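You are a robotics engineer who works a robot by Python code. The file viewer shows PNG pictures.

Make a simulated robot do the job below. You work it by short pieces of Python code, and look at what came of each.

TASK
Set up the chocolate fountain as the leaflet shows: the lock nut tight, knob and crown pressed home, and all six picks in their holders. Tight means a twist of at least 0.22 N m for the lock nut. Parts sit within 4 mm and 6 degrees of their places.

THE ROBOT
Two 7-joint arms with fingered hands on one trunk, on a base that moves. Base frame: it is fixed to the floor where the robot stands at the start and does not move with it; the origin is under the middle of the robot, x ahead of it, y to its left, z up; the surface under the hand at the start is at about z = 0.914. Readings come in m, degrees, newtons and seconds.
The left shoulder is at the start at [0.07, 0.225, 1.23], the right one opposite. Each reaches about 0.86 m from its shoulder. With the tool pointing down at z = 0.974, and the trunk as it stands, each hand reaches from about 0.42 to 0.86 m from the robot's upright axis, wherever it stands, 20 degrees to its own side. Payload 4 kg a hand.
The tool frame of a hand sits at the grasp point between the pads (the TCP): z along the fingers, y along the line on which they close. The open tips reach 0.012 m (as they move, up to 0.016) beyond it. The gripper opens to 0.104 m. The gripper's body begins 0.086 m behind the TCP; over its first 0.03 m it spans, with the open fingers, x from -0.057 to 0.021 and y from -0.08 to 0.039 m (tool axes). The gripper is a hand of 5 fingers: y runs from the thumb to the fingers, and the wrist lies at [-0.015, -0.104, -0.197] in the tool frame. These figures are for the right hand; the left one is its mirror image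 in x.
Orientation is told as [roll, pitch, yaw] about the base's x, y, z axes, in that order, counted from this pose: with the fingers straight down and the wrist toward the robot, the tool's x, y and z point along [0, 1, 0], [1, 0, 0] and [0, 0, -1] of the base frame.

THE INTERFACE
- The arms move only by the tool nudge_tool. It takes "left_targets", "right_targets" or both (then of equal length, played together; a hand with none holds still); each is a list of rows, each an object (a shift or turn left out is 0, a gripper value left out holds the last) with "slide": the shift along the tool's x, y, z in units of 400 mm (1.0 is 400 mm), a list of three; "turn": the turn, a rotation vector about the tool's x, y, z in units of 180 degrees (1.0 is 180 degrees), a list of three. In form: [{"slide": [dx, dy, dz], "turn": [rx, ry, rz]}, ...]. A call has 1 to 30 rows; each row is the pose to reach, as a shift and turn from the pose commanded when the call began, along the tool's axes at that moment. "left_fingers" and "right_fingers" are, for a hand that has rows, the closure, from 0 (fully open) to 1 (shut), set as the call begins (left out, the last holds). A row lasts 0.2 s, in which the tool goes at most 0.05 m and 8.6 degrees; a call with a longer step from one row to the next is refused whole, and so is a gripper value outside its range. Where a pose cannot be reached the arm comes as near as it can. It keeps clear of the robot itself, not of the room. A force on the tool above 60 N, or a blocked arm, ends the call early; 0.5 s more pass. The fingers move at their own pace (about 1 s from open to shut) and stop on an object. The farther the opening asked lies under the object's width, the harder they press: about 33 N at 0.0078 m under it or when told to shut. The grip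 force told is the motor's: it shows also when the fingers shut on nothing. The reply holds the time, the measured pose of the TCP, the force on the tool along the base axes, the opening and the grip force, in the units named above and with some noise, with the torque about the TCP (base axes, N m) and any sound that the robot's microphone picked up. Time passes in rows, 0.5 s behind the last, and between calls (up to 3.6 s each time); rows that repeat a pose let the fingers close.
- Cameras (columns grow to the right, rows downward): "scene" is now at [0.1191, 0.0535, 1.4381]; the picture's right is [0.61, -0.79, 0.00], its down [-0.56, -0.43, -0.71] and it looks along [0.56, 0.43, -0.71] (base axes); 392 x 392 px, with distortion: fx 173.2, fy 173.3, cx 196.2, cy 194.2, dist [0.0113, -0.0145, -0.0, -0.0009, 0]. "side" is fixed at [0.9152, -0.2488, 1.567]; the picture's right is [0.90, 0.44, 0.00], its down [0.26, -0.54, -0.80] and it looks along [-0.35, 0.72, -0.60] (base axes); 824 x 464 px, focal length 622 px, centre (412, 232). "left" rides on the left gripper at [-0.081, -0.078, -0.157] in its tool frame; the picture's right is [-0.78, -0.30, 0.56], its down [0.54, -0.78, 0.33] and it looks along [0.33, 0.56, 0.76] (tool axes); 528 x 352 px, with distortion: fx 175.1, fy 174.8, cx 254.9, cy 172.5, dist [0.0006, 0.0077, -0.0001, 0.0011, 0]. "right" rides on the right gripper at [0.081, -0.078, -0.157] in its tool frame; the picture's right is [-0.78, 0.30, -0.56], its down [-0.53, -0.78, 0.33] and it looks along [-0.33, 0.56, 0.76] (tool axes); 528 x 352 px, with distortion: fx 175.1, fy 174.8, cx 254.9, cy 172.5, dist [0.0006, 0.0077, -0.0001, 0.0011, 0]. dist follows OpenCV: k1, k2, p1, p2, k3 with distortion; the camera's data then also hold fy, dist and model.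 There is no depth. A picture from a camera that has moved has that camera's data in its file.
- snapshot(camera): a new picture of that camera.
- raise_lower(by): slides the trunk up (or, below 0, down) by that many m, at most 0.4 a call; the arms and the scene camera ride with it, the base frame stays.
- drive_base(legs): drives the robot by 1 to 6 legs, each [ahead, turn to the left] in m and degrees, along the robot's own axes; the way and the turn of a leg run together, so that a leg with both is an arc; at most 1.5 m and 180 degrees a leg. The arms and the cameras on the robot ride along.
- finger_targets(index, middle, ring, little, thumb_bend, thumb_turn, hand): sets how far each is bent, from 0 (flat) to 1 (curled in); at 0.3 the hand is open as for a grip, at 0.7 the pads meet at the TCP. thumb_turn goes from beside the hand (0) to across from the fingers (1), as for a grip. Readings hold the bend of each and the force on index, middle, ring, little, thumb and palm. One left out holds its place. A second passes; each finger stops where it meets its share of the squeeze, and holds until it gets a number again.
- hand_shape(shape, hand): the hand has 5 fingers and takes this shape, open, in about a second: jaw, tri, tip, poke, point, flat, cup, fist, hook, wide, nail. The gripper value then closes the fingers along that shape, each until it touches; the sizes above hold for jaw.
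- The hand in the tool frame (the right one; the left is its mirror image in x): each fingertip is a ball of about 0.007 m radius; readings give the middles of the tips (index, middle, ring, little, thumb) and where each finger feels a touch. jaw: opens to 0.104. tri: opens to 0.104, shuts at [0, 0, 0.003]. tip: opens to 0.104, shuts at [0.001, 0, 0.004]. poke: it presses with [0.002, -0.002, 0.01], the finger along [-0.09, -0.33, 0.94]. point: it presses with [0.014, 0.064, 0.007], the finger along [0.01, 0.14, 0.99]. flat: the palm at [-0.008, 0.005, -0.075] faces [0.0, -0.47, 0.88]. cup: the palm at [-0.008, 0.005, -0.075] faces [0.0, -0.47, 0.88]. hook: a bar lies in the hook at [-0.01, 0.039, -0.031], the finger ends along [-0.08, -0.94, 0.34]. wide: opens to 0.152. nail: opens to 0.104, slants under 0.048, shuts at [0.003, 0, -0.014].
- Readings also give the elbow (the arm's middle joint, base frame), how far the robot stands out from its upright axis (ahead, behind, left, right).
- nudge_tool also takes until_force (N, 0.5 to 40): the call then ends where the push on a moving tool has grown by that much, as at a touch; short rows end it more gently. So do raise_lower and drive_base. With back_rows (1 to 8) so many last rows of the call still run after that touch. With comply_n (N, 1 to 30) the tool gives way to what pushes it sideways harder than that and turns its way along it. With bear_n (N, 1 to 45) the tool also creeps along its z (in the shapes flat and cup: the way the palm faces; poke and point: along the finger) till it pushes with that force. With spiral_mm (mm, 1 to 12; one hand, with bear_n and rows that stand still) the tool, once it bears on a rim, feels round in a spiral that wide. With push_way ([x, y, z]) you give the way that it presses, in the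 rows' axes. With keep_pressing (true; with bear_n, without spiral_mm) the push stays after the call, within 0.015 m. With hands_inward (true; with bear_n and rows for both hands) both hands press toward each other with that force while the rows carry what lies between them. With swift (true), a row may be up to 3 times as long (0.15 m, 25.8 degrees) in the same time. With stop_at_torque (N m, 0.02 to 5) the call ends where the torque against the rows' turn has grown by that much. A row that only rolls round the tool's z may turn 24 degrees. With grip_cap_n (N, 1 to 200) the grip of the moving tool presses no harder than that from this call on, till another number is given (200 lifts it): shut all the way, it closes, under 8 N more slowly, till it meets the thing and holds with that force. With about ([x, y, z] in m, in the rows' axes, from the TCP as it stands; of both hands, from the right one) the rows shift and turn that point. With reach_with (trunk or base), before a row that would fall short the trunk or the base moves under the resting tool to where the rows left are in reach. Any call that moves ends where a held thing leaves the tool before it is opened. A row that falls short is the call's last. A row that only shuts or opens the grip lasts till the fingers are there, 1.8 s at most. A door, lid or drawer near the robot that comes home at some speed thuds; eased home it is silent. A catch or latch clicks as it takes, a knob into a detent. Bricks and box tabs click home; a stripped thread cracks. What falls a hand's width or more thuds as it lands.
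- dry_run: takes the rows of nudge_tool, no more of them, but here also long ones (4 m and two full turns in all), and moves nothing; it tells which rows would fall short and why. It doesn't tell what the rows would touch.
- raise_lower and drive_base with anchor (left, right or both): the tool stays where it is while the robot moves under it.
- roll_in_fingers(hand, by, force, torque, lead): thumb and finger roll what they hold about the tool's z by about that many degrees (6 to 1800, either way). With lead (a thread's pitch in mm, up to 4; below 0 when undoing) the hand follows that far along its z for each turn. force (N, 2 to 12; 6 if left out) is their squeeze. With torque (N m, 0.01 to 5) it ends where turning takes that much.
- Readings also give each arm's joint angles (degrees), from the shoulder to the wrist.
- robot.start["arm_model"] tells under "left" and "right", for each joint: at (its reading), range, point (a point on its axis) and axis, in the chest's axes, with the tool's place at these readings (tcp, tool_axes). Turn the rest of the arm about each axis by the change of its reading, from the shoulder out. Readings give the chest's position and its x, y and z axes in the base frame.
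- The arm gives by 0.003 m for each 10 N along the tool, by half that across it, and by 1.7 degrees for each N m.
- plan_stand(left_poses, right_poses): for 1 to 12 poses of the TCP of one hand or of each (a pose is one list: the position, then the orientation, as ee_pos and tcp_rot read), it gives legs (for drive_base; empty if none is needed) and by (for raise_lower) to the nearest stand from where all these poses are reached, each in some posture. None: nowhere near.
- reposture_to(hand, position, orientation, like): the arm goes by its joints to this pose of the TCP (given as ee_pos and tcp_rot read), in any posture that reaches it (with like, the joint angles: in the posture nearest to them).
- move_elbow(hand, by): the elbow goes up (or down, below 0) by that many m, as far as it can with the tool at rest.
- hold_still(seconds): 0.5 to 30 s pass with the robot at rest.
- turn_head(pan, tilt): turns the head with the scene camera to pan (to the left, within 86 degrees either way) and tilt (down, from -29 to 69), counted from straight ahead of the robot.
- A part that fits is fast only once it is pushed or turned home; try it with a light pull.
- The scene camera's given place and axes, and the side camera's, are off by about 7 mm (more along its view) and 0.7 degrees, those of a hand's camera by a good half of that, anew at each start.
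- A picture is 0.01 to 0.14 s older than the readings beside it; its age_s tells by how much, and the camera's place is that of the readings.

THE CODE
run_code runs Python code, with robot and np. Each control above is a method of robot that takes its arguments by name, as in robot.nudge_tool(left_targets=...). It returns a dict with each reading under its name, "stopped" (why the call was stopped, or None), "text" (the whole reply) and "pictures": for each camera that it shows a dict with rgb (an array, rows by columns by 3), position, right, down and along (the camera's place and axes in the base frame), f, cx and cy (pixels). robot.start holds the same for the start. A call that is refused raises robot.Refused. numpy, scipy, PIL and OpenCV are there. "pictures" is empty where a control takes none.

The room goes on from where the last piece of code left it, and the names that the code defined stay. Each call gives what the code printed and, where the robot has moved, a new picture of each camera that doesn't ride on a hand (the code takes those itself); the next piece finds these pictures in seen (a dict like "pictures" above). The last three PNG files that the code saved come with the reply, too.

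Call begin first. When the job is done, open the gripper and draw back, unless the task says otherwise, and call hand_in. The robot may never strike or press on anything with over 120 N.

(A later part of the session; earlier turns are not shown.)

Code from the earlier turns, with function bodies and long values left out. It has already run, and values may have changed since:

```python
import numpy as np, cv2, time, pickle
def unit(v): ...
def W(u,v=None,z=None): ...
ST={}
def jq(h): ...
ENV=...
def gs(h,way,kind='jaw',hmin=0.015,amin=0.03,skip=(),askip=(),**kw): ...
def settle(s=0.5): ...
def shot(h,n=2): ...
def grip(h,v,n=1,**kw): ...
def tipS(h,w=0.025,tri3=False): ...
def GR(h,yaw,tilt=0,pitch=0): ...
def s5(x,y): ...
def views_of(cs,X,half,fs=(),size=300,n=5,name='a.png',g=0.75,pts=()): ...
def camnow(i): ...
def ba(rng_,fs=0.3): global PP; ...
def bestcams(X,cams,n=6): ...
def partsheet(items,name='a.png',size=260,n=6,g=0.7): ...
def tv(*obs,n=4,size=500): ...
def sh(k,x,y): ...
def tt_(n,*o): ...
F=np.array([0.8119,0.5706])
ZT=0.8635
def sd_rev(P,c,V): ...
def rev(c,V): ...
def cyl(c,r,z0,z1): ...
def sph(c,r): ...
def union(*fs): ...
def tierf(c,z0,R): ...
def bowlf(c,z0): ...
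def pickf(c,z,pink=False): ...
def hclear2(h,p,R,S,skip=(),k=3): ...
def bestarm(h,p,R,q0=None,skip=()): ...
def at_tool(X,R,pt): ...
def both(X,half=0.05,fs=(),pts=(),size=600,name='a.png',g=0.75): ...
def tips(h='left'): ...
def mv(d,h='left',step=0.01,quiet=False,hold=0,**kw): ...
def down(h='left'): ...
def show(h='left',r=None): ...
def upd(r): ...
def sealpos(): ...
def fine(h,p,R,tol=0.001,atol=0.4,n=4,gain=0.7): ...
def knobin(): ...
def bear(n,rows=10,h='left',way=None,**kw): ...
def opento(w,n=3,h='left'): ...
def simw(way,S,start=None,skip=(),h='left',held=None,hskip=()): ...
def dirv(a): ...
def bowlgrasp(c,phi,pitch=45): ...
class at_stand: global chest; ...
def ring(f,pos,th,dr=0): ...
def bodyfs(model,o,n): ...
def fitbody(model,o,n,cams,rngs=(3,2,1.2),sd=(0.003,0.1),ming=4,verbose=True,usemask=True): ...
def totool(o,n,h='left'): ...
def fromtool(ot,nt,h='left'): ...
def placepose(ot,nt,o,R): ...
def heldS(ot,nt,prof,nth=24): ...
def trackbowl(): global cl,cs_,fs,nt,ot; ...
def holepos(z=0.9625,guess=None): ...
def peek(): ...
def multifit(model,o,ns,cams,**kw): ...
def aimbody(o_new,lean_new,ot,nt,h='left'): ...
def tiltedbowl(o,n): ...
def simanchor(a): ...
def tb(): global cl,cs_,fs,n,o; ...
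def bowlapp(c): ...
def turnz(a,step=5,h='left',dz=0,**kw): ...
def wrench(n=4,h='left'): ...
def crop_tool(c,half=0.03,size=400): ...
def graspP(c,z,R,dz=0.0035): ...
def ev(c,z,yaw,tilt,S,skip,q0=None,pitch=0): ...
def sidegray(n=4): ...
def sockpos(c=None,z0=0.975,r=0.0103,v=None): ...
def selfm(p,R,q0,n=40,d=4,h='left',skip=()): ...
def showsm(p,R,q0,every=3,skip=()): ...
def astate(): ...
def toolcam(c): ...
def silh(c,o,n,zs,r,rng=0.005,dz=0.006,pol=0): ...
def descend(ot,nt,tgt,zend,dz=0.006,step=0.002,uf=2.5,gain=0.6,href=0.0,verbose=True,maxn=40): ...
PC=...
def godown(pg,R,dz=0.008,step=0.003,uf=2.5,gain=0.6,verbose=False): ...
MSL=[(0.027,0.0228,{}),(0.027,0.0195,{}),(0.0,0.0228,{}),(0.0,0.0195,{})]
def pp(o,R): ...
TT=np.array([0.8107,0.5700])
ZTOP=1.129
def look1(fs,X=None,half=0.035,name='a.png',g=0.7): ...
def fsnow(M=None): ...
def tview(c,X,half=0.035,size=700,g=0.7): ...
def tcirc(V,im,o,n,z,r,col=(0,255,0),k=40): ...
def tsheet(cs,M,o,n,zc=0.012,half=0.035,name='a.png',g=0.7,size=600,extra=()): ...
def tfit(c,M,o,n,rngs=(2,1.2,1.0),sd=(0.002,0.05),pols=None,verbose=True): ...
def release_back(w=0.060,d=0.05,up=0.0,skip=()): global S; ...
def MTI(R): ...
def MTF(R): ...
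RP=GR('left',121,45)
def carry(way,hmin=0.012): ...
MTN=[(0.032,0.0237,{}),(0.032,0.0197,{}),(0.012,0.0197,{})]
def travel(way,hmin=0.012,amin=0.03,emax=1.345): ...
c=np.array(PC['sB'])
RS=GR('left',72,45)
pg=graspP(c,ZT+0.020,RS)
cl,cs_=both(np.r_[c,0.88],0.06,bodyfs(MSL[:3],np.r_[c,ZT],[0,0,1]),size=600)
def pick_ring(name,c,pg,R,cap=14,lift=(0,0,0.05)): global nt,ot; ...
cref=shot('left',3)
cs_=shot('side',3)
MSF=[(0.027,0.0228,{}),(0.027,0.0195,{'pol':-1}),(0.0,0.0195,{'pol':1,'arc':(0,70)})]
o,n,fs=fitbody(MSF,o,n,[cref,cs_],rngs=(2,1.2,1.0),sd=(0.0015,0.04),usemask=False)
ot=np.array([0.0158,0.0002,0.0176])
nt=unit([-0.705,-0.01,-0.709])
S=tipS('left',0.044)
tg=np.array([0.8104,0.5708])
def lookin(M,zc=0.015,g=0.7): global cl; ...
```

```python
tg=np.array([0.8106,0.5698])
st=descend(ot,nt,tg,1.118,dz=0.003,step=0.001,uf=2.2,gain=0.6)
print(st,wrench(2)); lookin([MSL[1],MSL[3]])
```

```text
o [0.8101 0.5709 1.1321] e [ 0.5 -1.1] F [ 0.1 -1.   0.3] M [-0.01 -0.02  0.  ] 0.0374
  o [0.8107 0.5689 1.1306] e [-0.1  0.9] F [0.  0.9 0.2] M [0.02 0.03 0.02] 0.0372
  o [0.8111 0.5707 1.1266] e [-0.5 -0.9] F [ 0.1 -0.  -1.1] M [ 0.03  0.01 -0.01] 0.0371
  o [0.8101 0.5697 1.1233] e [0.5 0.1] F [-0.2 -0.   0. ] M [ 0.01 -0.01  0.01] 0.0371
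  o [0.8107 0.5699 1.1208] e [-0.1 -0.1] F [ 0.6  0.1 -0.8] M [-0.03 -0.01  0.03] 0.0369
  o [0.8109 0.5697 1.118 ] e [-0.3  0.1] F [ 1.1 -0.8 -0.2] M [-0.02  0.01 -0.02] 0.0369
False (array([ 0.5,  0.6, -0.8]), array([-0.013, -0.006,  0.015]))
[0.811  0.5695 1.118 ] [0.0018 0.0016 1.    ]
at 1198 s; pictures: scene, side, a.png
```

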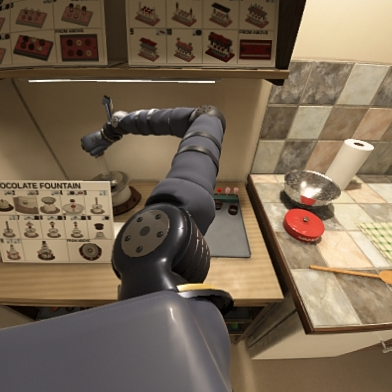

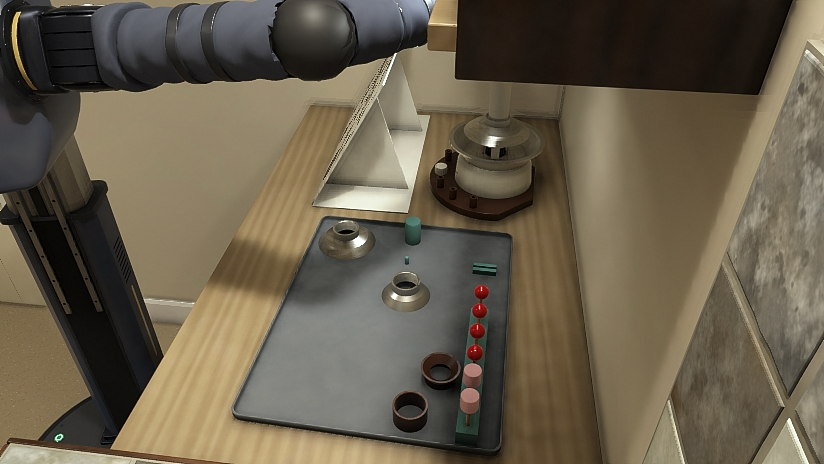

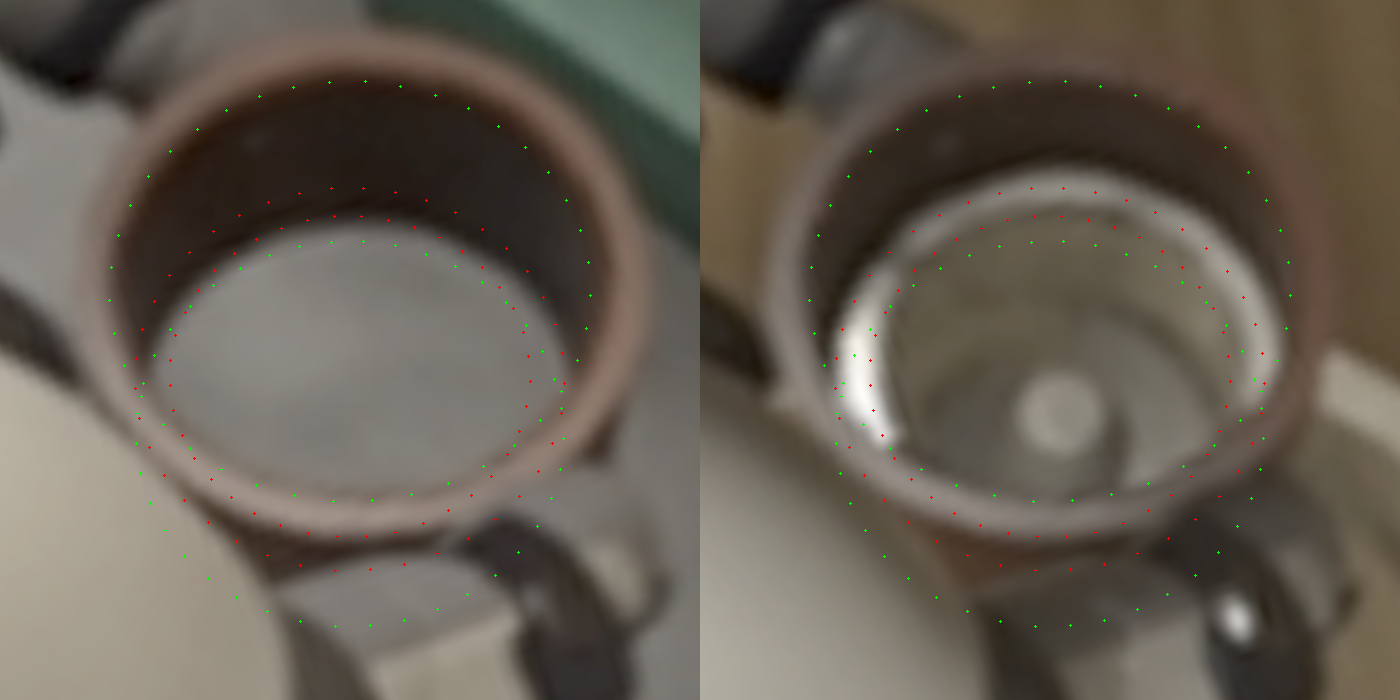

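```python
def slide_home(tg,zexp,href=0.012):
    st=descend(ot,nt,tg,zexp+0.006,dz=0.014,step=0.004,uf=3.5,gain=0.5,href=href,verbose=False)
    if not st: st=descend(ot,nt,tg,zexp-0.008,dz=0.005,step=0.0015,uf=3.0,gain=0.5,href=href,verbose=False)
    o,n=fromtool(ot,nt); print('stopped',st,wrench(2),o,'expected',zexp); 
    assert st and abs(o[2]-zexp)<0.004
    return o
o=slide_home(np.array([0.8108,0.5703]),1.017)
ENV['sB']=cyl(F,0.023,1.017,1.044)
release_back()
cl,cs_=both(np.r_[F,1.02],0.09,bodyfs(MSL[:3],np.r_[F,1.017],[0,0,1]),size=600,name='b.png')
c=np.array(PC['tM'])
for yaw in(100,110,120,130): print(yaw,ev(c,ZT+0.028,yaw,45,S,('tM',),q0=[85,5,140,128,30,10,-20]))
```

```text
[t=1213.2] T[0.8087 0.57   1.0415] rpy[-45.1   0.3 121. ] F[-0.4  0.9  2.2] M[ 0.05  0.02 -0.01] w=0.0376 g=14.1 ff=[14.1, 0.1, 0.0, 0.0, 14.0, 0.1] q=[97, 62, 104, 81, 50, 18, -82]
   >> ['left_touch: [[0.0, 0.0221, 0.0047], -, -, -, [0.0001, -0.0231, 0.0034]]', "stopped in row 3 (left hand): the force on the tool changed by as much as was asked; the commanded pose now lies on the row's line, as far along as the tool got"]
stopped True (array([ 0.2, -0.9,  3.2]), array([0.03 , 0.027, 0.01 ])) [0.8098 0.5707 1.0179] expected 1.017
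[t=1219.9] T[0.7797 0.5516 1.0747] rpy[-45.    0.4 121. ] F[0.1 0.4 0.3] M[0.01 0.01 0.03] w=0.0598 g=0.1 ff=[0.0, 0.0, 0.0, 0.1, 0.1, 0.0] q=[110, 56, 95, 92, 53, 15, -90]
   sim ((0.0076, 'sB', 57), (0.0924, 'leaflet', 17), np.float64(0.0), array([109.,  56.,  95.,  92.,  53.,  15., -91.])) now arm (0.0956, 'leaflet', 17)
100 ((18.1, 'tray', 46), (92, 'cstuff'), [64, -1, 143, 135, 2, -29, 15], 0.0)
110 ((18.1, 'tray', 46), (94, 'cstuff'), [73, 6, 144, 132, 1, -17, 12], 0.0)
120 ((18.1, 'tray', 46), (116, 'cstuff'), [81, 13, 144, 128, 6, -6, 5], 0.0002)
130 ((18.1, 'tray', 46), (117, 'tray'), [84, 16, 142, 124, 32, 7, -20], 0.0)
at 1221 s; pictures: scene, side, b.png
```

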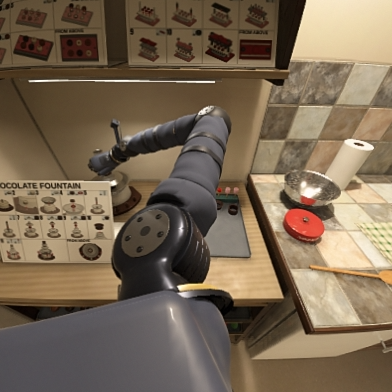

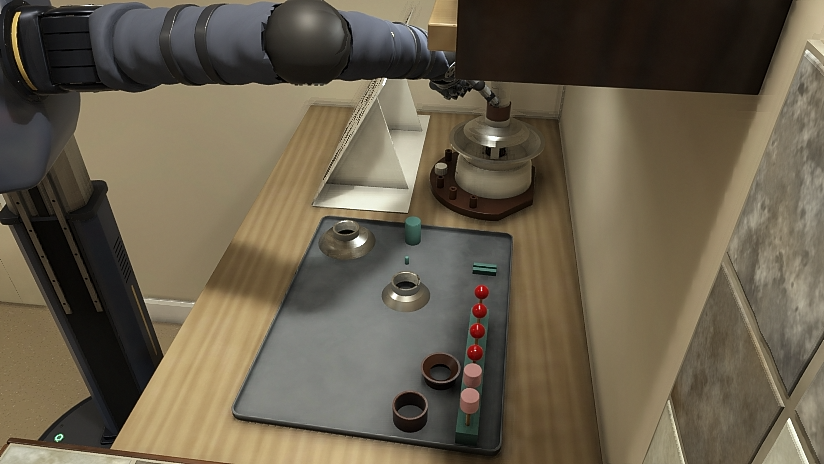

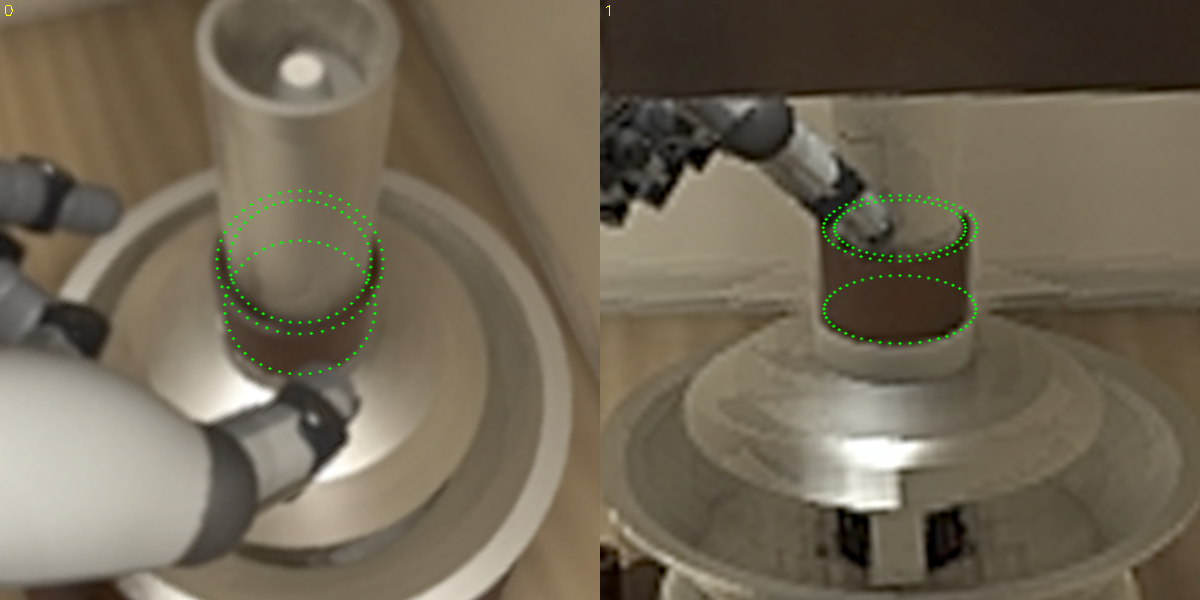

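```python
RS=GR('left',136,45); pg=graspP(c,ZT+0.028,RS)
travel([(W(0.735,0.44,1.07),GR('left',122,45)),(W(0.64,0.345,1.0),GR('left',132,45)),(pg+W(-0.005,-0.005,0.045),RS)])
cl,cs_=both(np.r_[c,0.88],0.07,bodyfs(MTI(0.052),np.r_[c,ZT],[0,0,1]),size=600)
```

```text
[0.735 0.44  1.07 ] hand (0.0272, 'tube', 28) arm (0.0976, 'leaflet') obj (9,) err 0.0 [101, 36, 102, 109, 53, 17, -81] min|q6| 15
[0.64  0.345 1.   ] hand (0.0455, 'leaflet', 12) arm (0.1478, 'shelf') obj (9,) err 0.0 [85, 13, 114, 119, 55, 31, -57] min|q6| 18
[0.547 0.337 0.939] hand (0.036, 'tM', 28) arm (0.1182, 'cstuff') obj (9,) err 0.0 [81, 6, 129, 127, 64, 26, -50] min|q6| 26
   stand [  0.038   0.221 -76.4     1.263] elb [0.531 0.012 1.317] (0.1344, 'shelf', 8) [103, 36, 102, 110, 52, 16, -81]
   stand [  0.038   0.221 -76.4     1.258] elb [ 0.433 -0.079  1.224] (0.1482, 'cstuff', 5) [86, 13, 114, 120, 54, 31, -56]
   stand [  0.038   0.221 -76.4     1.258] elb [ 0.395 -0.092  1.202] (0.1203, 'cstuff', 7) [83, 6, 129, 128, 63, 25, -50]
[t=1228.6] T[0.5488 0.337  0.9401] rpy[-45.   -0.  135.9] F[-0.1 -0.1  0. ] M[-0.    0.02 -0.02] w=0.0598 g=0.1 ff=[0.0, 0.0, 0.0, 0.1, 0.0, 0.0] q=[83, 6, 129, 128, 63, 25, -50]
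at 1230 s; pictures: scene, side, a.png
```

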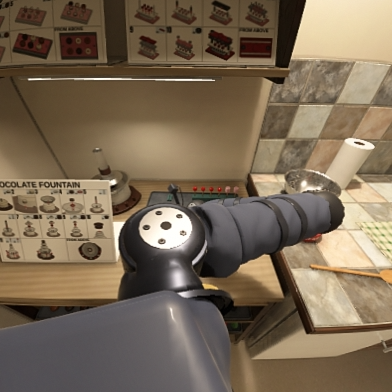

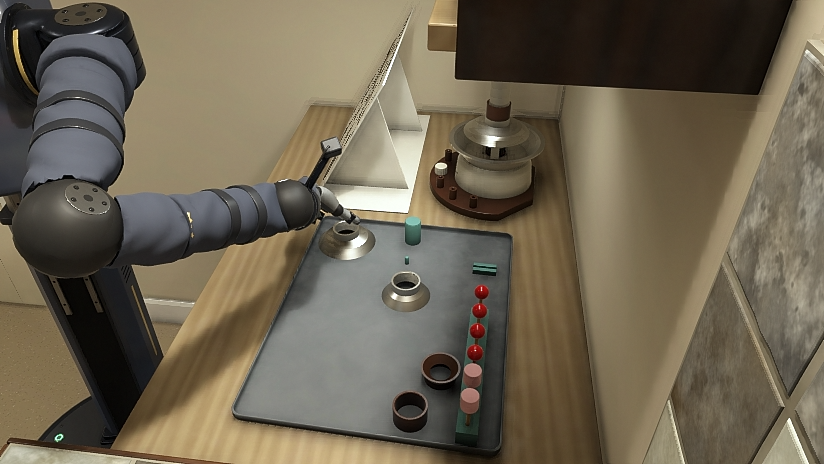

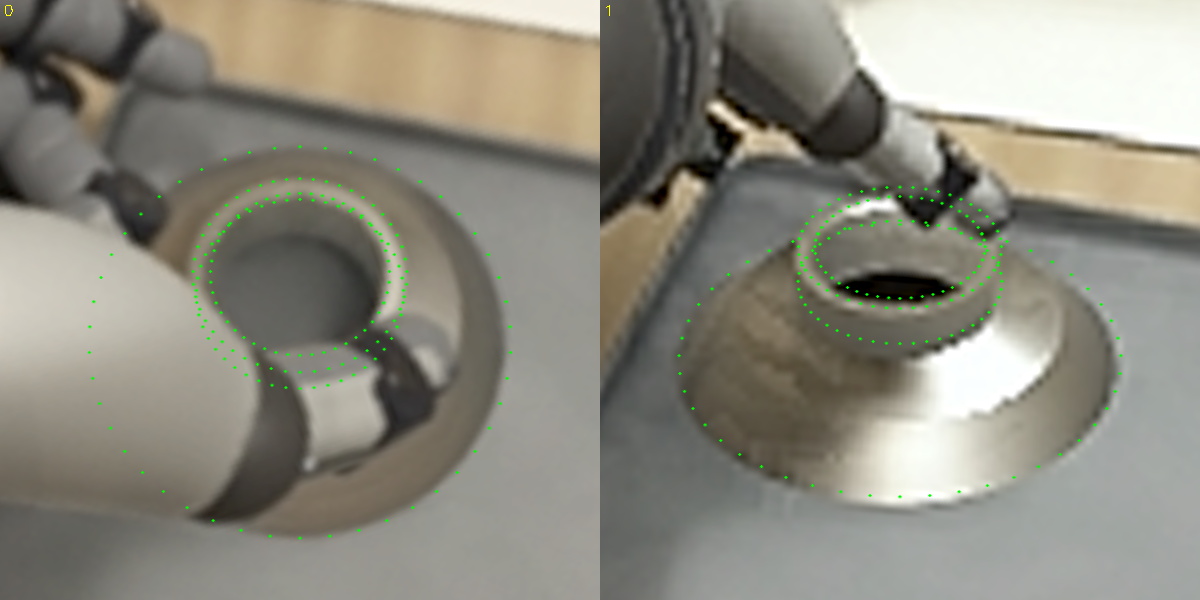

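```python
c=c+[-0.0005,0]; pg=graspP(c,ZT+0.027,RS)
pick_ring('tM',c,pg,RS,cap=18,lift=(0.01,-0.005,0.05))
cref=shot('left',3); cs_=shot('side',3); o,n=fromtool(ot,nt)
o,n,fs=fitbody(MTF(0.052),o,n,[cref,cs_],rngs=(2,1.2,1.0),sd=(0.002,0.05)); print(totool(o,n))
print(tfit(cref,MTF(0.052),ot,nt))
views_of([cref,cs_],o+[0,0,0.015],0.065,bodyfs(MTF(0.052)+[(0.012,0.0197,{})],o,n),600,2)
```

```text
end err [ 0.6 -1.1  0.2]
tips mid [0.5537 0.3454 0.8901] [0.5536 0.3441]
[t=1240.8] T[0.5513 0.3436 0.8931] rpy[-44.9   0.  136.5] F[ 0.7 -1.   0.2] M[ 0.04 -0.   -0.02] w=0.0368 g=18.1 ff=[19.5, 0.1, 0.0, 0.0, 17.8, 0.0] q=[76, 8, 134, 121, 64, 25, -45]
   >> ['left_touch: [[0.0015, 0.0223, 0.0049], -, -, -, [-0.0004, -0.0238, 0.0026]]']
[ 0.0195 -0.0015  0.0223] [-0.7059  0.0017 -0.7083]
[t=1243.9] T[0.5608 0.3384 0.9549] rpy[-44.9   0.  136.5] F[-0.2  0.1 -0.6] M[-0.01  0.01 -0.03] w=0.0362 g=18.4 ff=[19.2, 0.0, 0.1, 0.0, 18.8, 0.0] q=[84, 7, 125, 128, 60, 27, -50]
   >> ['left_touch: [[0.0008, 0.0221, 0.0045], -, -, -, [0.0007, -0.0234, 0.0024]]']
body [0.5617 0.3408 0.9208] lean deg (u,v) [-0.5  1.3] n 183 med 0.31
(array([0.0222, 0.0012, 0.0256]), array([-0.7132,  0.0224, -0.7006]))
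body [0.5617 0.3395 0.9233] lean deg (u,v) [ 0.4 -0. ] n 96 med 0.21
(array([0.021 , 0.0003, 0.0232]), array([-0.7092, -0.008 , -0.705 ]))
at 1245 s; pictures: scene, side, a.png
```

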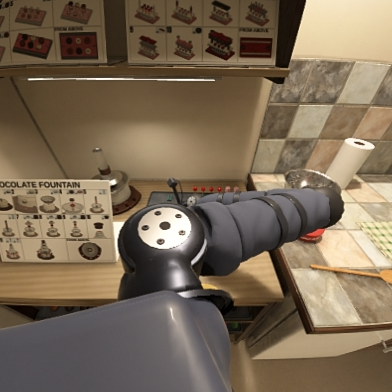

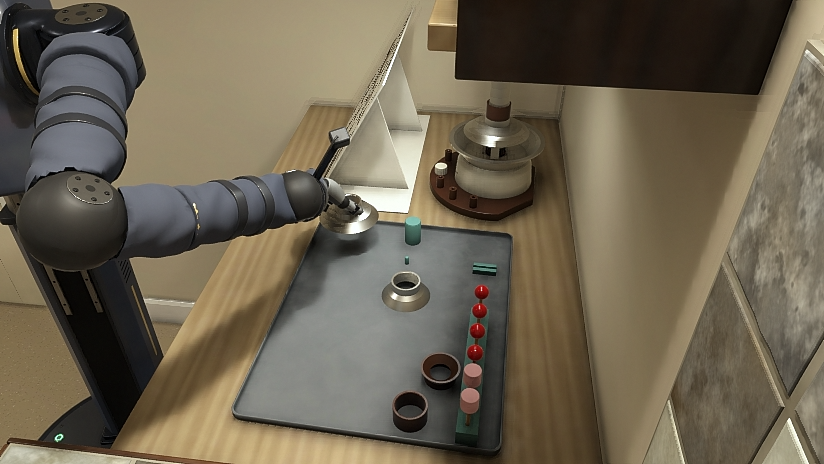

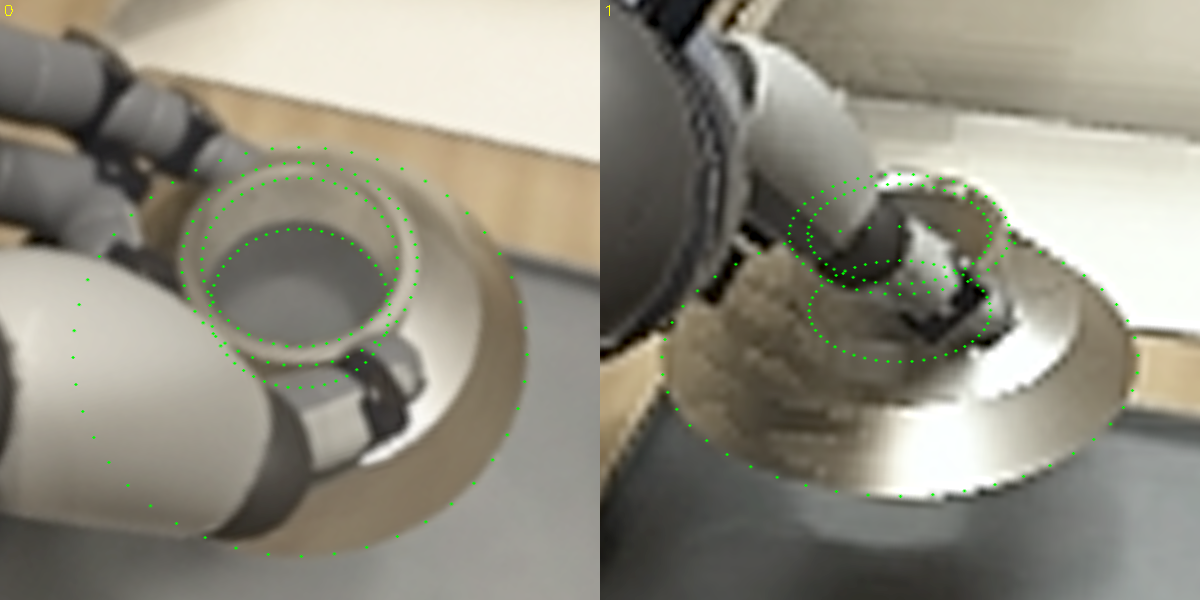

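```python
ot=np.array([0.021,0.0002,0.0235]); nt=unit([-0.709,-0.003,-0.705])
S=tipS('left',0.044); HS=heldS(ot,nt,[(0.052,0),(0.041,0.011),(0.024,0.032)])
carry([pp([0.65,0.33,1.0],GR('left',130,45)),pp([0.735,0.39,1.08],RP),pp([0.76,0.46,1.137],RP),pp([*TT,1.137],RP)])
tg=np.array([0.8107,0.5703])
descend(ot,nt,tg,1.1205,dz=0.006,uf=2.2,href=0.012)
lookin(MTN[1:],zc=0.02,g=0.9)
```

```text
[0.649 0.329 1.031] hand (0.0816, 'plug', 57) arm (0.1317, 'cstuff') obj (0.0376, 'plug') err 0.0002 [90, 11, 109, 121, 50, 32, -58] min|q6| 27
[0.733 0.389 1.111] hand (0.0699, 'leaflet', 24) arm (0.1288, 'shelf') obj (0.0901, 'leaflet') err 0.0 [104, 26, 96, 113, 46, 24, -76] min|q6| 24
[0.758 0.459 1.168] hand (0.023, 'shelf', 17) arm (0.0685, 'shelf') obj (0.0511, 'tube') err 0.0 [114, 36, 85, 105, 44, 25, -85] min|q6| 24
[0.809 0.569 1.168] hand (0.023, 'shelf', 17) arm (0.0427, 'shelf') obj (0.008, 'tube') err 0.0 [122, 56, 76, 84, 44, 27, -88] min|q6| 24
   stand [  0.038   0.221 -76.4     1.257] elb [ 0.42  -0.087  1.246] (0.1644, 'cstuff', 7) [89, 10, 109, 121, 52, 33, -59]
   stand [  0.038   0.221 -76.4     1.257] elb [ 0.494 -0.029  1.318] (0.1277, 'shelf', 16) [103, 26, 96, 112, 48, 25, -77]
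   stand [  0.038   0.221 -76.4     1.26 ] elb [0.537 0.017 1.299] (0.0666, 'shelf', 17) [99, 37, 84, 104, 65, 35, -99]
   stand [  0.038   0.221 -76.4     1.26 ] elb [0.588 0.123 1.296] (0.0509, 'shelf', 16) [103, 58, 80, 84, 66, 36, -101]
[t=1256.9] T[0.807  0.5693 1.1684] rpy[-45.    0.1 121. ] F[ 0.1  0.2 -1.3] M[-0.02 -0.03  0.  ] w=0.036 g=17.9 ff=[18.6, 0.0, 0.0, 0.0, 18.3, 0.1] q=[103, 58, 80, 84, 66, 36, -101]
   >> ['left_touch: [[0.0005, 0.0212, 0.0037], -, -, -, [0.0006, -0.0236, 0.003]]']
  o [0.8085 0.5703 1.1365] e [2.1 0. ] F [ 0.6  0.3 -1.2] M [-0.03  0.01  0.  ] 0.036
  o [0.8104 0.5704 1.1321] e [ 0.2 -0.2] F [ 0.4 -0.1  0.2] M [0.   0.03 0.  ] 0.036
  o [0.811  0.5704 1.126 ] e [-0.3 -0.1] F [-0.8  0.5 -2.2] M [ 0.01 -0.03  0.01] 0.036
  o [0.8102 0.5705 1.1216] e [ 0.4 -0.3] F [ 1.   0.6 -0.8] M [-0.02 -0.05  0.02] 0.036
  o [0.8109 0.5697 1.1198] e [-0.2  0.6] F [ 0.4  0.1 -0.3] M [-0.02 -0.    0.  ] 0.036
[0.8109 0.5697 1.1198] [0.0031 0.0004 1.    ]
at 1264 s; pictures: scene, side, a.png
```

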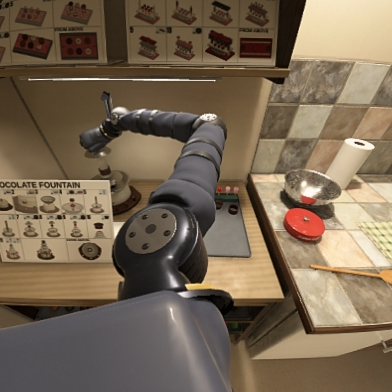

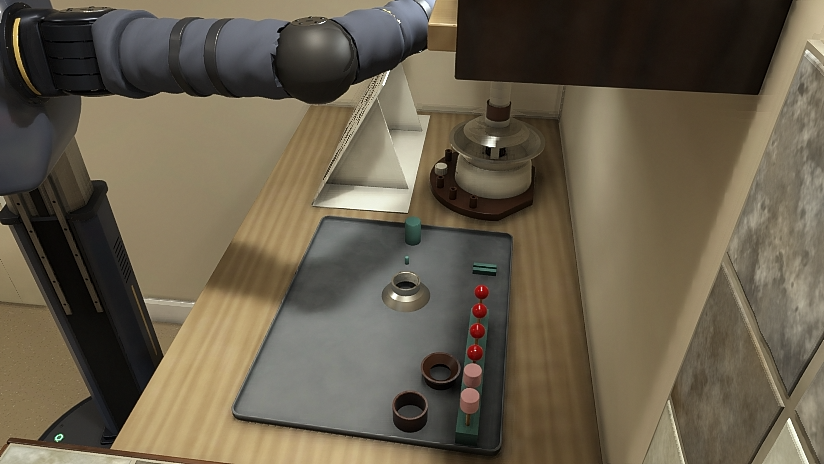

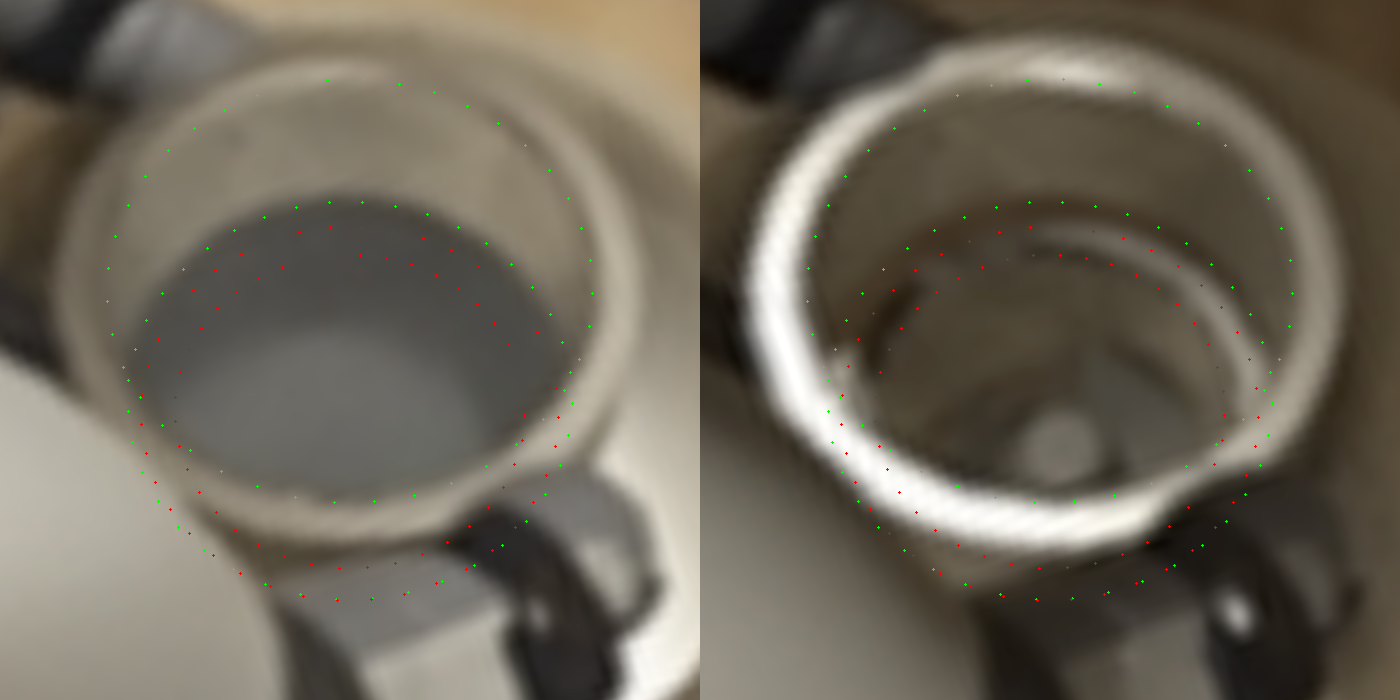

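```python
tg=np.array([0.8119,0.5700])
mv([0.001,0.0002,0],quiet=True)
st=descend(ot,nt,tg,1.106,dz=0.003,step=0.001,uf=2.2,gain=0.6,href=0.012)
print(st,wrench(2)); lookin(MTN[1:],zc=0.02,g=0.9)
```

```text
o [0.8109 0.5697 1.1197] e [1.  0.3] F [ 0.5 -0.1 -0.5] M [ 0.05 -0.02  0.01] 0.036
  o [0.8113 0.5704 1.1163] e [ 0.5 -0.4] F [-0.2  0.6 -1.1] M [-0.02  0.02  0.  ] 0.036
  o [0.8123 0.5697 1.1136] e [-0.4  0.3] F [-0.5  0.3 -0.9] M [ 0.04 -0.    0.03] 0.036
  o [0.8117 0.57   1.1107] e [ 0.1 -0. ] F [ 0.5  0.9 -0.6] M [ 0.06 -0.02  0.02] 0.0362
  o [0.8116 0.5699 1.1076] e [0.3 0.1] F [-0.1  0.8 -0.9] M [-0.01  0.    0.  ] 0.0362
  o [0.8135 0.5707 1.1079] e [-1.7 -0.7] F [-0.3  0.2 -0.8] M [-0.    0.02 -0.02] 0.0358
  o [0.8125 0.5709 1.1034] e [-0.6 -0.9] F [ 0.3 -0.2 -0.8] M [ 0.03  0.01 -0.05] 0.0358
False (array([ 0.8, -0. , -0.5]), array([-0.006,  0.013,  0.005]))
[0.8125 0.571  1.1034] [0.0031 0.0004 1.    ]
at 1276 s; pictures: scene, side, a.png
```

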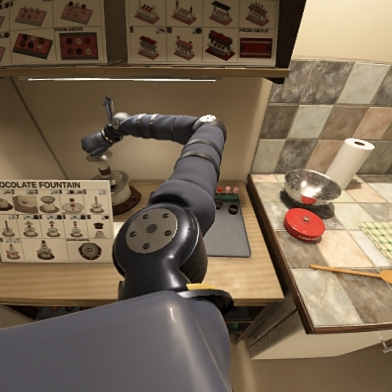

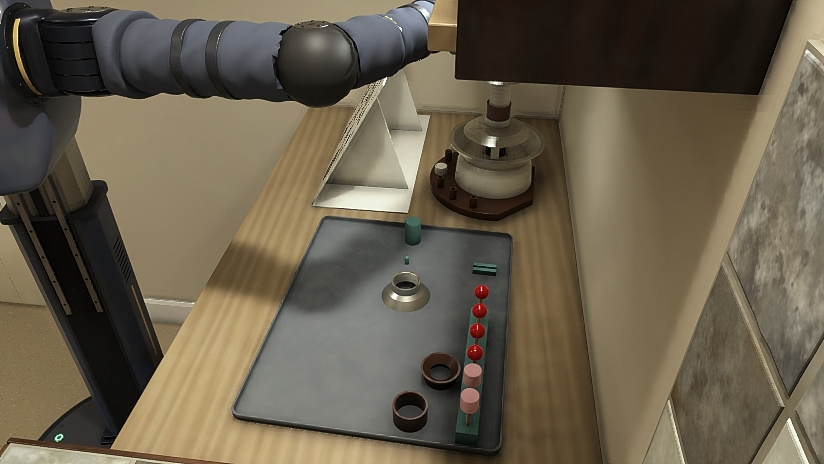

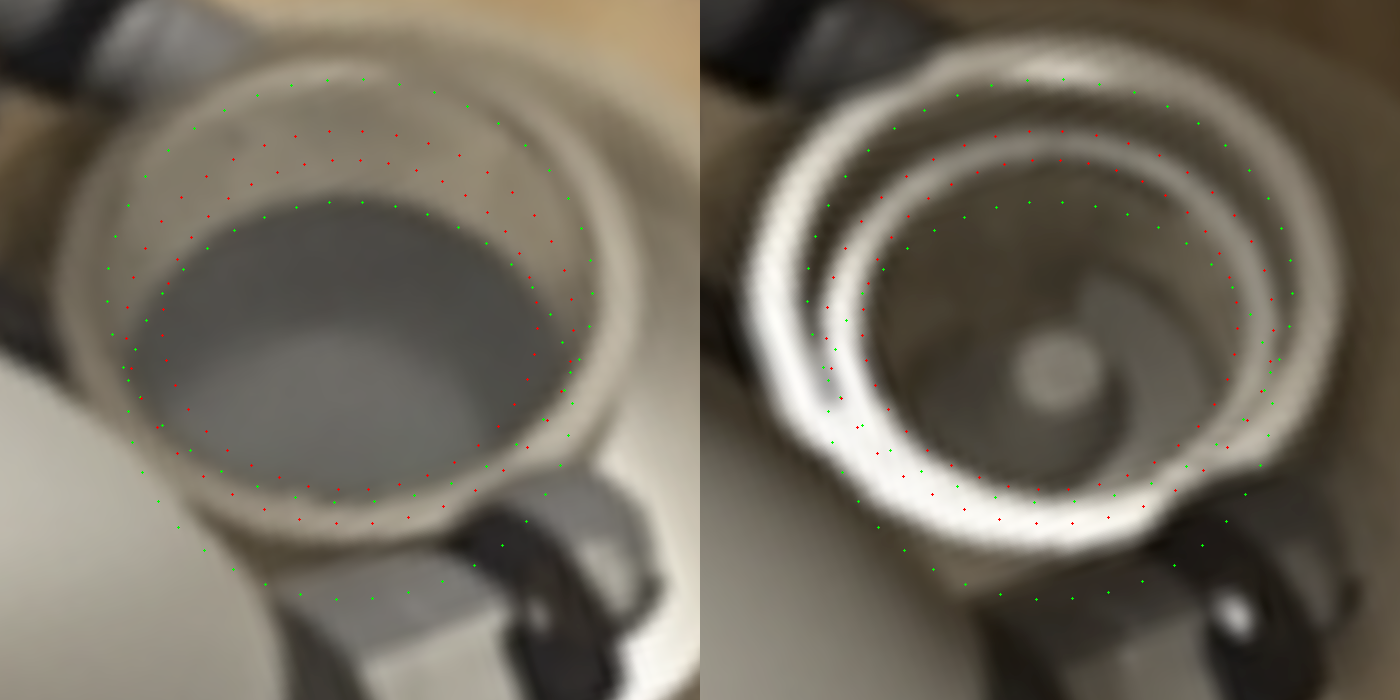

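```python
o=slide_home(np.array([0.8116,0.5703]),1.0325,href=0.02)
ENV['tM']=tierf(F,1.0325,0.052)
release_back(skip=('tM',))
cl,cs_=both(np.r_[F,1.03],0.09,bodyfs(MTF(0.052),np.r_[F,1.0325],[0,0,1]),size=600,name='b.png')
c=np.array(PC['sC']); S=tipS('left',0.058)
for yaw in(45,52,60,66):
    R=GR('left',yaw,45); print(yaw,hclear2('left',graspP(c,ZT+0.02,R),R,S,('sC',),2),ev(c,ZT+0.02,yaw,45,S,('sC',),q0=[81,-2,130,107,33,-3,-42])[1:])
```

```text
[t=1288.9] T[0.8086 0.5694 1.0646] rpy[-45.1   0.1 120.9] F[-0.6  0.   0.2] M[ 0.02  0.03 -0.01] w=0.0363 g=18.6 ff=[18.1, 0.1, 0.0, 0.1, 17.6, 0.1] q=[94, 60, 101, 83, 61, 23, -91]
   >> ['left_touch: [[0.0001, 0.0215, 0.0041], -, -, -, [0.0007, -0.0242, 0.0031]]', "stopped in row 4 (left hand): the force on the tool changed by as much as was asked; the commanded pose now lies on the row's line, as far along as the tool got"]
stopped True (array([-0.2,  0.2,  1.4]), array([0.017, 0.005, 0.005])) [0.8101 0.5704 1.0331] expected 1.0325
[t=1296.0] T[0.7791 0.55   1.098 ] rpy[-45.1   0.1 120.9] F[ 0.6 -0.2  0.5] M[0.01 0.02 0.01] w=0.0594 g=0.1 ff=[0.0, 0.0, 0.0, 0.0, 0.0, 0.0] q=[104, 54, 92, 93, 65, 22, -100]
   sim ((0.0118, 'tube', 57), (0.1007, 'shelf', 8), np.float64(0.0), array([ 104.,   54.,   92.,   93.,   66.,   22., -101.])) now arm (0.1004, 'shelf', 8)
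45 [(6.0, 'crown', 26), (10.1, 'tray', 46)] ((72, 'cstuff'), [85, -5, 133, 108, 21, -28, -50], 0.0)
52 [(5.6, 'crown', 26), (10.1, 'tray', 46)] ((60, 'cstuff'), [84, -8, 131, 106, 25, -18, -48], 0.0)
60 [(6.5, 'crown', 26), (10.1, 'tray', 46)] ((45, 'cstuff'), [82, -11, 128, 102, 30, -6, -45], 0.0)
66 [(7.5, 'crown', 27), (10.1, 'tray', 46)] ((32, 'cstuff'), [80, -13, 124, 99, 33, 4, -43], 0.0)
at 1297 s; pictures: scene, side, b.png
```

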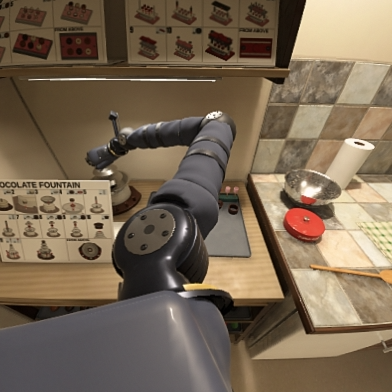

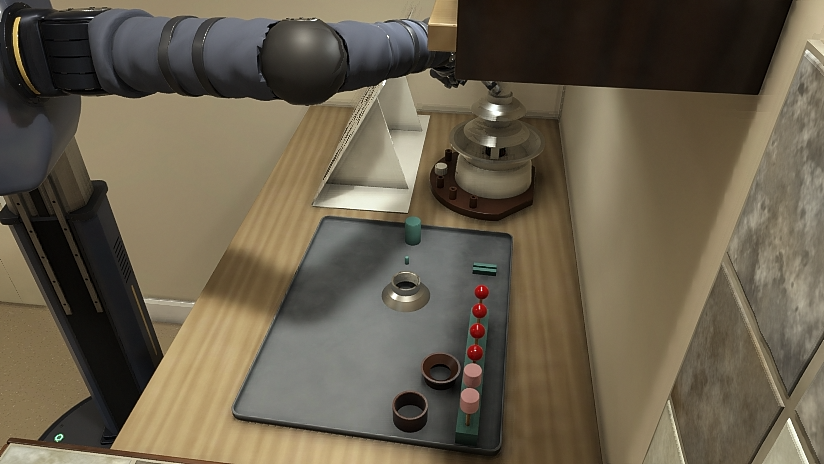

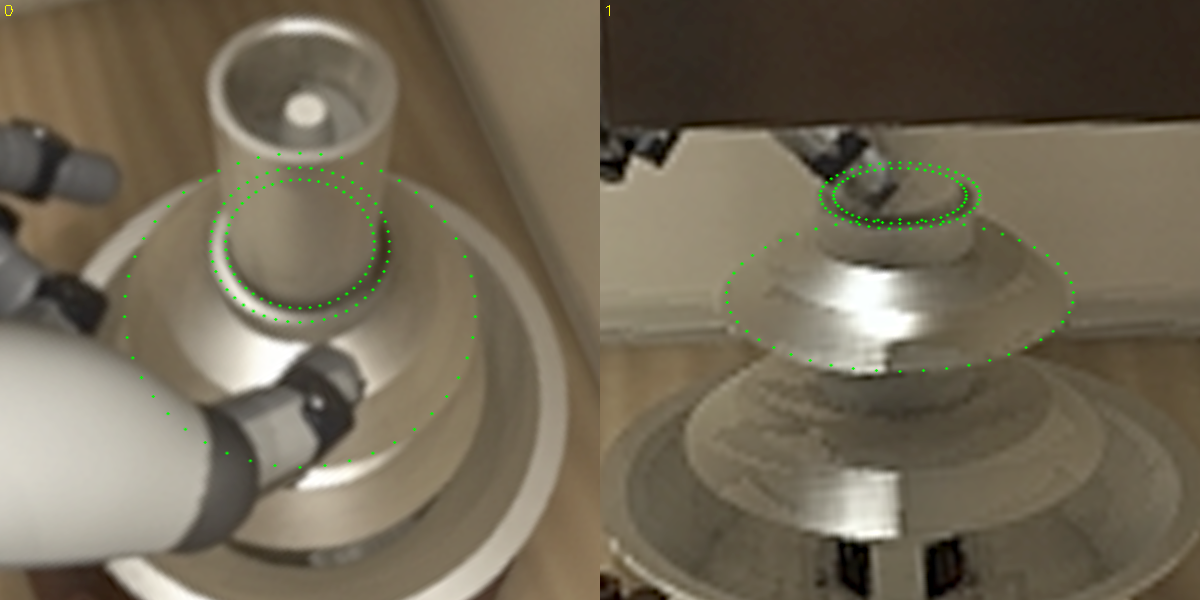

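```python
opento(0.058); RS=GR('left',56,45); pg=graspP(c,ZT+0.020,RS)
travel([(W(0.735,0.44,1.09),GR('left',118,45)),(W(0.71,0.27,1.02),GR('left',95,45)),(W(0.71,0.12,0.98),GR('left',72,45))])
print(jq('left'))
if jq('left')[1]<0: upd(robot.move_elbow(hand='left',by=0.04)); astate()
travel([(pg+W(-0.005,0,0.05),RS)])
cl,cs_=both(np.r_[c,0.88],0.06,bodyfs(MSL[:3],np.r_[c,ZT],[0,0,1]),size=600)
```

```text
[0.735 0.44  1.09 ] hand (0.0271, 'tube', 28) arm (0.1026, 'shelf') obj (9,) err 0.0 [104, 35, 98, 112, 67, 16, -100] min|q6| 16
[0.71 0.27 1.02] hand (0.0371, 'leaflet', 43) arm (0.1372, 'shelf') obj (9,) err 0.0002 [124, 26, 125, 127, 60, -25, -102] min|q6| 1
[0.71 0.12 0.98] hand (0.0703, 'r1', 28) arm (0.174, 'shelf') obj (9,) err 0.0002 [119, 20, 142, 124, 54, -36, -100] min|q6| 26
   stand [  0.038   0.221 -76.4     1.258] elb [0.528 0.008 1.324] (0.1338, 'shelf', 10) [105, 35, 98, 112, 67, 16, -100]
   stand [  0.038   0.221 -76.4     1.257] elb [ 0.43  -0.076  1.306] (0.2103, 'cstuff', 8) [101, 13, 117, 127, -20, -11, -8]
   stand [  0.038   0.221 -76.4     1.259] elb [ 0.337 -0.117  1.26 ] (0.1378, 'cstuff', 11) [92, -5, 123, 124, -9, -17, -13]
[t=1308.1] T[0.7095 0.1198 0.9781] rpy[-44.9  -0.2  71.8] F[-0.3 -0.3  0.1] M[-0.03  0.   -0.01] w=0.0587 g=0.1 ff=[0.0, 0.1, 0.0, 0.0, 0.1, 0.0] q=[92, -5, 123, 124, -9, -17, -13]
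[ 91.5  -5.2 123.3 124.1  -8.9 -16.6 -12.9]
   stand [  0.038   0.221 -76.4     1.256] elb [ 0.362 -0.105  1.299] (0.1583, 'cstuff', 12) [100, 0, 129, 124, 18, -17, -46]
[ 0.709 -0.02   0.936] hand (0.0369, 'sC', 28) arm (0.0812, 'cstuff') obj (9,) err 0.0 [92, -11, 130, 111, 21, -13, -47] min|q6| 13
   stand [  0.038   0.221 -76.4     1.255] elb [ 0.34  -0.114  1.3  ] (0.0877, 'cstuff', 15) [100, -4, 138, 112, 46, -19, -80]
[t=1312.4] T[ 0.7077 -0.0181  0.9377] rpy[-45.   -0.2  56.1] F[ 0.4  0.4 -0.1] M[-0.    0.02  0.02] w=0.0587 g=0.0 ff=[0.0, 0.0, 0.1, 0.1, 0.0, 0.0] q=[100, -4, 138, 112, 46, -19, -80]
at 1313 s; pictures: scene, side, a.png
```

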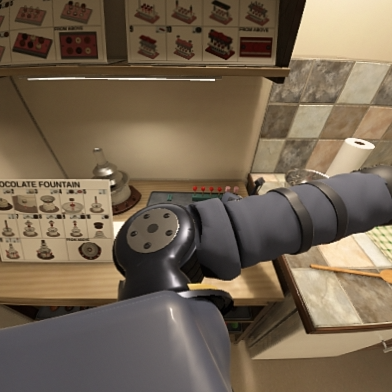

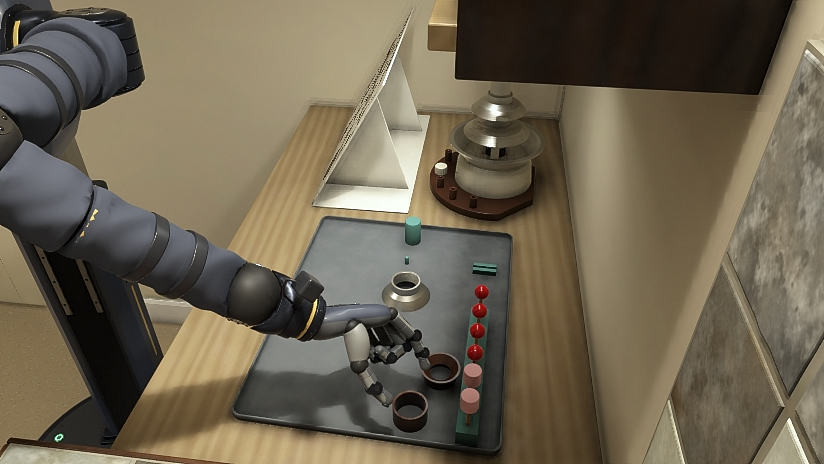

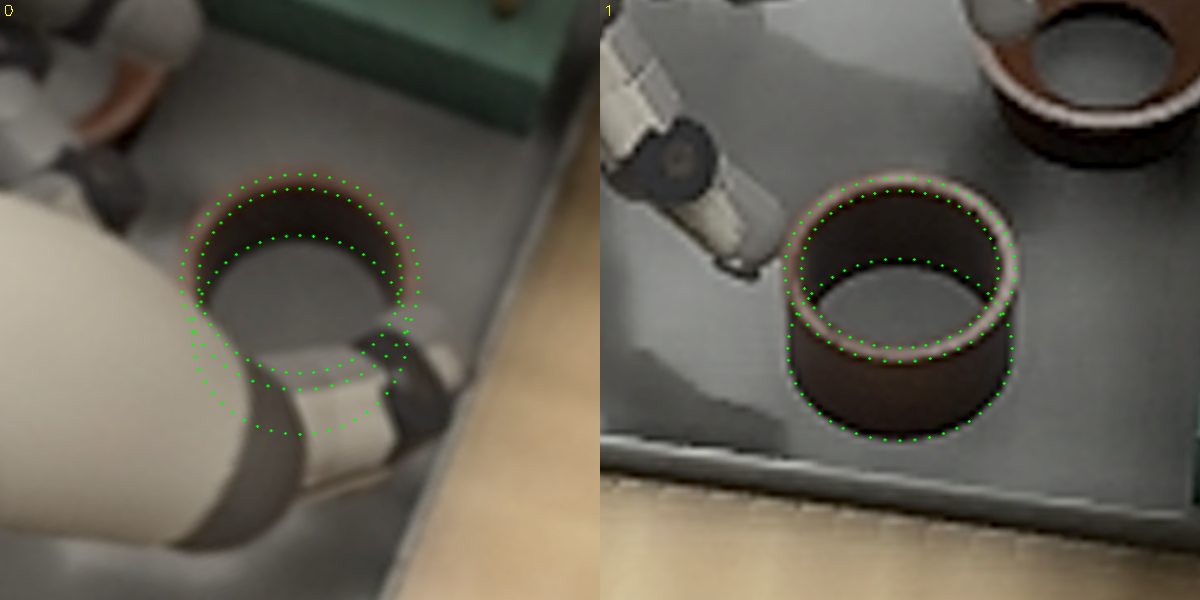

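```python
pg=graspP(c,ZT+0.021,RS)
pick_ring('sC',c,pg,RS,lift=(-0.01,0.0,0.055))
cref=shot('left',3); cs_=shot('side',3); o,n=fromtool(ot,nt)
o,n,fs=fitbody(MSF,o,n,[cref,cs_],rngs=(2,1.2,1.0),sd=(0.0015,0.04),usemask=False); print(totool(o,n))
views_of([cref,cs_],o+[0,0,0.015],0.045,bodyfs(MSL,o,n),600,2); astate()
```

```text
end err [ 0.9 -0.4  0.7]
tips mid [ 0.7146 -0.0211  0.884 ] [ 0.7158 -0.0209]
[t=1324.6] T[ 0.7128 -0.019   0.8863] rpy[-45.1   0.2  56.2] F[ 0.3 -0.5 -0.5] M[0.01 0.01 0.02] w=0.0393 g=14.4 ff=[13.6, 0.0, 0.1, 0.1, 13.6, 0.0] q=[92, -1, 141, 104, 53, -21, -83]
   >> ['left_touch: [[0.0005, 0.0207, 0.0029], -, -, -, [-0.0003, -0.0247, 0.0036]]']
[0.0136 0.0002 0.0186] [-0.7083 -0.0035 -0.7059]
[t=1327.7] T[ 0.704  -0.0185  0.9522] rpy[-45.1   0.1  56.1] F[-0.  -0.3 -0.8] M[ 0.   -0.02  0.  ] w=0.0383 g=14.2 ff=[13.1, 0.0, 0.0, 0.0, 13.1, 0.0] q=[104, -2, 140, 114, 49, -21, -86]
   >> ['left_touch: [[0.0007, 0.0222, 0.003], -, -, -, [-0.0022, -0.0248, 0.0035]]']
body [ 0.7068 -0.022   0.9344] lean deg (u,v) [-0.3 -0.8] n 199 med 0.24
(array([ 0.0096, -0.0016,  0.0151]), array([-0.7122, -0.0163, -0.7017]))
   stand [  0.038   0.221 -76.4     1.258] elb [ 0.348 -0.109  1.324] (0.0968, 'cstuff', 16) [104, -2, 140, 114, 49, -21, -86]
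at 1329 s; pictures: scene, side, a.png
```

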